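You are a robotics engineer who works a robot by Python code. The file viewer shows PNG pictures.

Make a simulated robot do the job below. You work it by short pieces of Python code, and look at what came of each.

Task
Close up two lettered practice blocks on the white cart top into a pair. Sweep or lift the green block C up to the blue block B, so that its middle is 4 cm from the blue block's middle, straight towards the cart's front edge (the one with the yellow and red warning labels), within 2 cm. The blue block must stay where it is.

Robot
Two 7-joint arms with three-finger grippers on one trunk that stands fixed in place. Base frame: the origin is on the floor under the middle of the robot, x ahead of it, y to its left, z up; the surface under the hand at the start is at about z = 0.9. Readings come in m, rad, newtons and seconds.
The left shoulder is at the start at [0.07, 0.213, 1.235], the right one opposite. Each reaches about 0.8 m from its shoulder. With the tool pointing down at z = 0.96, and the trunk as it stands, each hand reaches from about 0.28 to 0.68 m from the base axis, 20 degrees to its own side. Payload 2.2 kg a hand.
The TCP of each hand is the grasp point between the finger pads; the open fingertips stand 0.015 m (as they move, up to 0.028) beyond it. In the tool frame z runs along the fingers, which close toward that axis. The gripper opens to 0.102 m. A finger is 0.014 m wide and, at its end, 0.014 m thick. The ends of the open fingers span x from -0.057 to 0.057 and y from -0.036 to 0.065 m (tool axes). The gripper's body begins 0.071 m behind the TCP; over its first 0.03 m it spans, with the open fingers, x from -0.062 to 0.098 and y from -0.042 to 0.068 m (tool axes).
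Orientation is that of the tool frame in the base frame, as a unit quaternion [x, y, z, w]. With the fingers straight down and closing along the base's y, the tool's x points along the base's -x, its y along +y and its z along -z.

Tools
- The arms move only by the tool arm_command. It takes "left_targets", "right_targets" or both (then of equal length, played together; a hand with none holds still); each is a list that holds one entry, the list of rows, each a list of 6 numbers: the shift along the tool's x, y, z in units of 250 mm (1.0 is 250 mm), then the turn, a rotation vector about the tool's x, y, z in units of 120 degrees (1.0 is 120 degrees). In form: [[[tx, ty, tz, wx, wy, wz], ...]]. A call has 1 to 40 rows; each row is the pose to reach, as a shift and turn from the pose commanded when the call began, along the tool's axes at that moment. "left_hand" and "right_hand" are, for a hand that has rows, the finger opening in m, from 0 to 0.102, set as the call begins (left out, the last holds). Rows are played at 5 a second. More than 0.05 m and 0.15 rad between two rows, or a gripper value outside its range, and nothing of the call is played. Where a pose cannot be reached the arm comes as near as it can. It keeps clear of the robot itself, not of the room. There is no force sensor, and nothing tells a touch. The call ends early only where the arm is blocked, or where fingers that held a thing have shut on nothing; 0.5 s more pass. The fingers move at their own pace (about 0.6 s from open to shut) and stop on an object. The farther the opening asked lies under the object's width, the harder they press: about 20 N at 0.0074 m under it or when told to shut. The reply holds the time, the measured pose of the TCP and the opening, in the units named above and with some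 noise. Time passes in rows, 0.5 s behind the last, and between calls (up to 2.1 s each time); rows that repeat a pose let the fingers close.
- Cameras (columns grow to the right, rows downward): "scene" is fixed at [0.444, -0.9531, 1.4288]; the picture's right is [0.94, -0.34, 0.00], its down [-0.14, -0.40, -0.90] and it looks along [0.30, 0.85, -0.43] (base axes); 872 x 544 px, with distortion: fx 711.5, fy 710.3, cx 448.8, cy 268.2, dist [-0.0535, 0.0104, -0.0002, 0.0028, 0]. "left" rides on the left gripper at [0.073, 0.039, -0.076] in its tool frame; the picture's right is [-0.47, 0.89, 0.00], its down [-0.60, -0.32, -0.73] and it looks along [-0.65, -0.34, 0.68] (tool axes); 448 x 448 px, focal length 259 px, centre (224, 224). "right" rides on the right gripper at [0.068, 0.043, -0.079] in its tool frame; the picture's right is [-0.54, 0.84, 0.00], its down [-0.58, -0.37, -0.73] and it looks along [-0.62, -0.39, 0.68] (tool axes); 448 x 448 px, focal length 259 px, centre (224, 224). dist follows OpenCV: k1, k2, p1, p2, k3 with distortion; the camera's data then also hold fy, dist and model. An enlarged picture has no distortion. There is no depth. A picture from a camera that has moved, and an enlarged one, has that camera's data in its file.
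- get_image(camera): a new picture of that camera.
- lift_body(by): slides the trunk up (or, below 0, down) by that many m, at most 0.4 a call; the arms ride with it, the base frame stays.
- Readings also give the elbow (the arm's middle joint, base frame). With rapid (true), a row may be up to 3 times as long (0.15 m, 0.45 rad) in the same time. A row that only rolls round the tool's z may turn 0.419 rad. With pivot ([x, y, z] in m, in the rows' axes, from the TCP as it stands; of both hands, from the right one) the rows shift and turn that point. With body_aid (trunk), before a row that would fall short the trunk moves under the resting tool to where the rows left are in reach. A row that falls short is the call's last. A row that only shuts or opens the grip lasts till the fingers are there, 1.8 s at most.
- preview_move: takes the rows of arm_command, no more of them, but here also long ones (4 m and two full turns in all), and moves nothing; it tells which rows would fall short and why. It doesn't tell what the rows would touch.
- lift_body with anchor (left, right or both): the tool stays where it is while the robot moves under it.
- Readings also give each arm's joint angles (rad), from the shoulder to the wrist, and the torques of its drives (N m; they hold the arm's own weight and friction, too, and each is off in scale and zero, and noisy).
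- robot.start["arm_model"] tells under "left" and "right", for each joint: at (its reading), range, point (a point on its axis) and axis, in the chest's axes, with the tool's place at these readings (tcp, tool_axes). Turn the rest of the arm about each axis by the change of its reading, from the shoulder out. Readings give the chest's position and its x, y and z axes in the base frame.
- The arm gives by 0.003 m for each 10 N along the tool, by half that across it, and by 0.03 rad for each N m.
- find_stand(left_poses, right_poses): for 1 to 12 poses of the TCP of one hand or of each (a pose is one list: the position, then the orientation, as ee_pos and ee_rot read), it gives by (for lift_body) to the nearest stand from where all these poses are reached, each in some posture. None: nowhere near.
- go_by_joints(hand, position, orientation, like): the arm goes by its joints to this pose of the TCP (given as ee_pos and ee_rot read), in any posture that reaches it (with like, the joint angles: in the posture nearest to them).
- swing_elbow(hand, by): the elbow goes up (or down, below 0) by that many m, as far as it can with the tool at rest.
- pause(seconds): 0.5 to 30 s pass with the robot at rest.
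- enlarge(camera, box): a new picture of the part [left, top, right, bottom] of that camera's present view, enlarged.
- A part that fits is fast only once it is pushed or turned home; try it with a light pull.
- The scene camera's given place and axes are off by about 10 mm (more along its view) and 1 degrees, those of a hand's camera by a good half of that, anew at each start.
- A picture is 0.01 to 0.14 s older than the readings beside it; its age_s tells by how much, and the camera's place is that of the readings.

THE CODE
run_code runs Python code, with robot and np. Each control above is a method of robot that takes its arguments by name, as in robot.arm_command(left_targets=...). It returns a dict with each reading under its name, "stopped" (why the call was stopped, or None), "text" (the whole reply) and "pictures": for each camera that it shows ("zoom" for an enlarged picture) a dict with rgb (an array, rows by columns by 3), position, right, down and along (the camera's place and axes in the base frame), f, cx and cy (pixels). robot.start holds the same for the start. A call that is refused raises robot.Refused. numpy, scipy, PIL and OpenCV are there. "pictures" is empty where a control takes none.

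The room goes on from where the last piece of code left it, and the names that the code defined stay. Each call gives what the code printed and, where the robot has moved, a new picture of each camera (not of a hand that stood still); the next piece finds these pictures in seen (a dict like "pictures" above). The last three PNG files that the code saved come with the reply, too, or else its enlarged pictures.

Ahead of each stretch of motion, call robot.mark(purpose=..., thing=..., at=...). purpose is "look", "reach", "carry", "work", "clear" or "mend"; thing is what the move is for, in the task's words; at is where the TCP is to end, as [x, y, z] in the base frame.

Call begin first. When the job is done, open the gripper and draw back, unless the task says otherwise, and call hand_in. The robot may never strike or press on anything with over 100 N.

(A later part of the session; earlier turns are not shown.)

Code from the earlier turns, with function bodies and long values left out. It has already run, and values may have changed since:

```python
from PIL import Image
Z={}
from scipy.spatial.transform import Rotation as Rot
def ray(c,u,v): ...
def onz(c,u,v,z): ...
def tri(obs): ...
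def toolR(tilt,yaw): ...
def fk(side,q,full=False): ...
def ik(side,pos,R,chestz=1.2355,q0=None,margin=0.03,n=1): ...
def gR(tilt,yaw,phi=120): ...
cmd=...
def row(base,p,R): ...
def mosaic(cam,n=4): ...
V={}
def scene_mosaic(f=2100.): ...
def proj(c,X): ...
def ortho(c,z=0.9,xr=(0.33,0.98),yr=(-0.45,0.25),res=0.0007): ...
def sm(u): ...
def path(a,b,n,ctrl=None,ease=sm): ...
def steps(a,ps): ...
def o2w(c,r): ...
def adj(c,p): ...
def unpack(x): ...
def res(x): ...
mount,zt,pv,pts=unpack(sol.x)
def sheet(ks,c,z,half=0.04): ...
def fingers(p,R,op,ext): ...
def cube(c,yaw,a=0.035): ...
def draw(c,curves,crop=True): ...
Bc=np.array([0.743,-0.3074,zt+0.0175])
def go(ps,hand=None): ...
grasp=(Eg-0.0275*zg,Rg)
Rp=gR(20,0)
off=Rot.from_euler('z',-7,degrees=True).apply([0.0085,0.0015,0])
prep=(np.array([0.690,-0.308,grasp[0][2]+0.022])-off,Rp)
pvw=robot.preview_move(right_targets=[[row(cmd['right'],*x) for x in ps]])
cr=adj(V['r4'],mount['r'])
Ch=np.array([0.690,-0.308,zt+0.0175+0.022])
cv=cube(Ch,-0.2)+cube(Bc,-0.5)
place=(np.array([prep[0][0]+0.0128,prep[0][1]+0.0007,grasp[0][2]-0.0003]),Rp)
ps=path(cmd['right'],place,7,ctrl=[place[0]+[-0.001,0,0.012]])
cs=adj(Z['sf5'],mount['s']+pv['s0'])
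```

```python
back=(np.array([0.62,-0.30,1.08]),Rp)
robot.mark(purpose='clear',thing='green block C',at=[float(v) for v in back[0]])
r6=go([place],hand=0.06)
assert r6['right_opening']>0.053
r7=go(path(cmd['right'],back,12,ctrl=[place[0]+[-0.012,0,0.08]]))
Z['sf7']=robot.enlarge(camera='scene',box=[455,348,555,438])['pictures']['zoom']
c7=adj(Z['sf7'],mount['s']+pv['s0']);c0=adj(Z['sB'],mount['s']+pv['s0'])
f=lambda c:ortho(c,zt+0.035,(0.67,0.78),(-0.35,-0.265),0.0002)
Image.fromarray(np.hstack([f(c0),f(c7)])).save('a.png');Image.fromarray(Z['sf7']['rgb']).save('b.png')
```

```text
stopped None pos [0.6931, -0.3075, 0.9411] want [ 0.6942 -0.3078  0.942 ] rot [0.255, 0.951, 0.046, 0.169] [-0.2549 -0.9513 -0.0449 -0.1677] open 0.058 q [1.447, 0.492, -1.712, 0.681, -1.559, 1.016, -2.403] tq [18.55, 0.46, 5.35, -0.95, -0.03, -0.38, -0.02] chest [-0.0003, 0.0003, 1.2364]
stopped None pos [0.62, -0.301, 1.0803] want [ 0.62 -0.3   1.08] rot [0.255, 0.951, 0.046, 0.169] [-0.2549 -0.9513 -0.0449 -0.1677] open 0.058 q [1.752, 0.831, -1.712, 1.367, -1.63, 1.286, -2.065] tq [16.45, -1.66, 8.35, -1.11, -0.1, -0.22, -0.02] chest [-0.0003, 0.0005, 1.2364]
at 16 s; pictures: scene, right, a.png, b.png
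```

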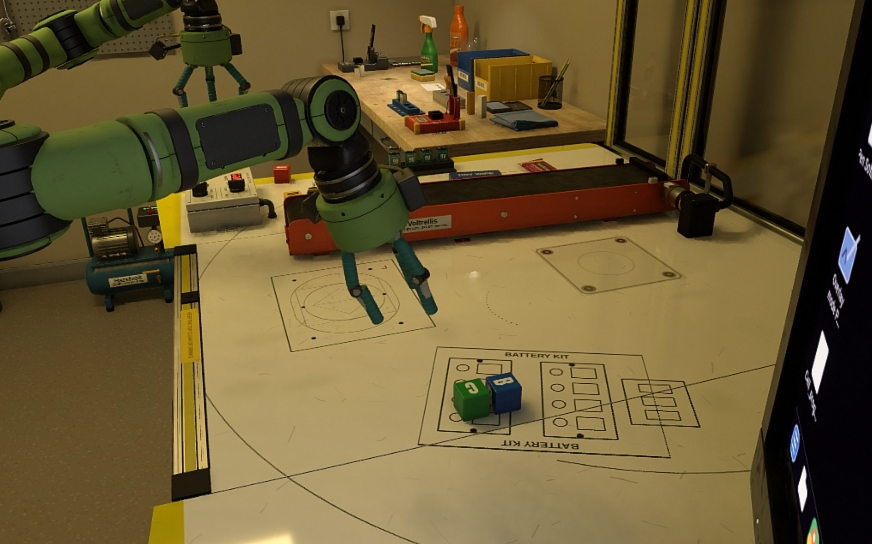

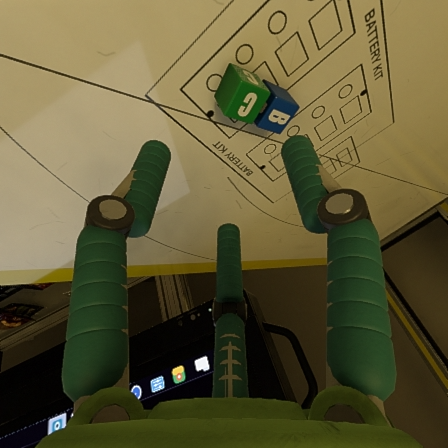

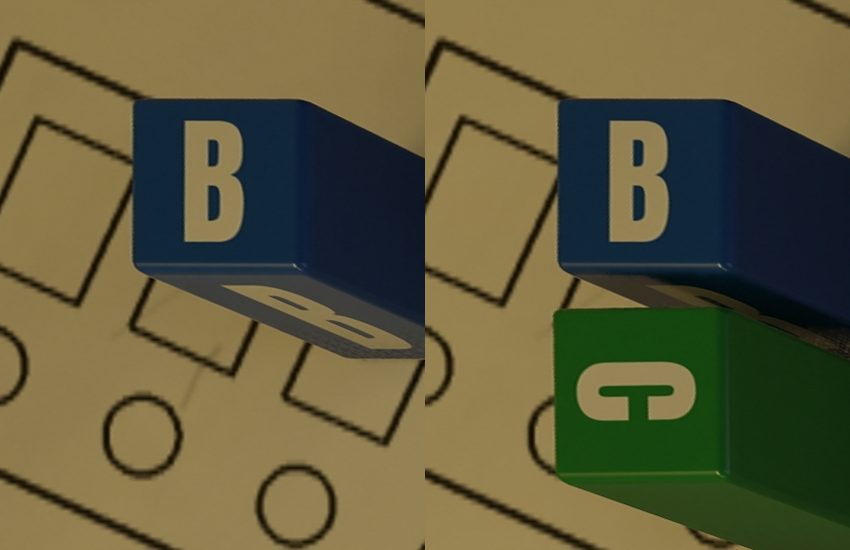

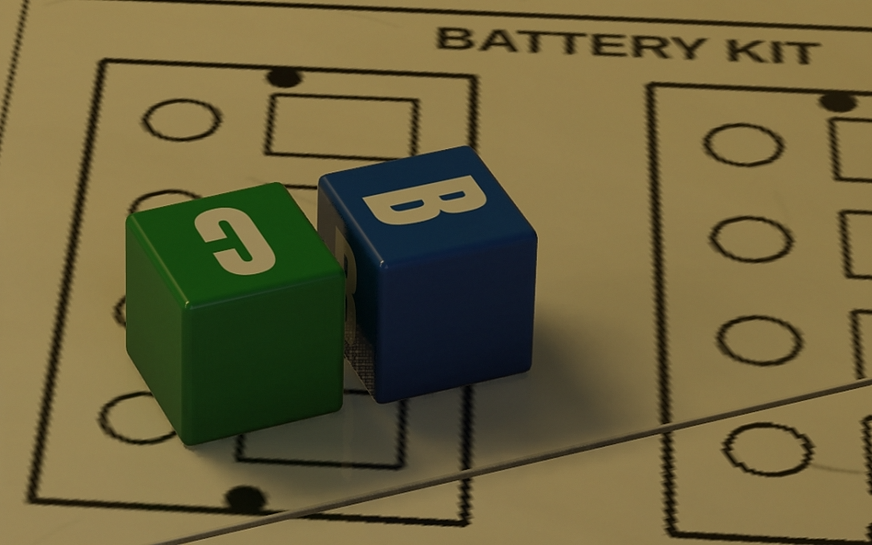

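Request:
hand_in()

```text
Handed in.
```

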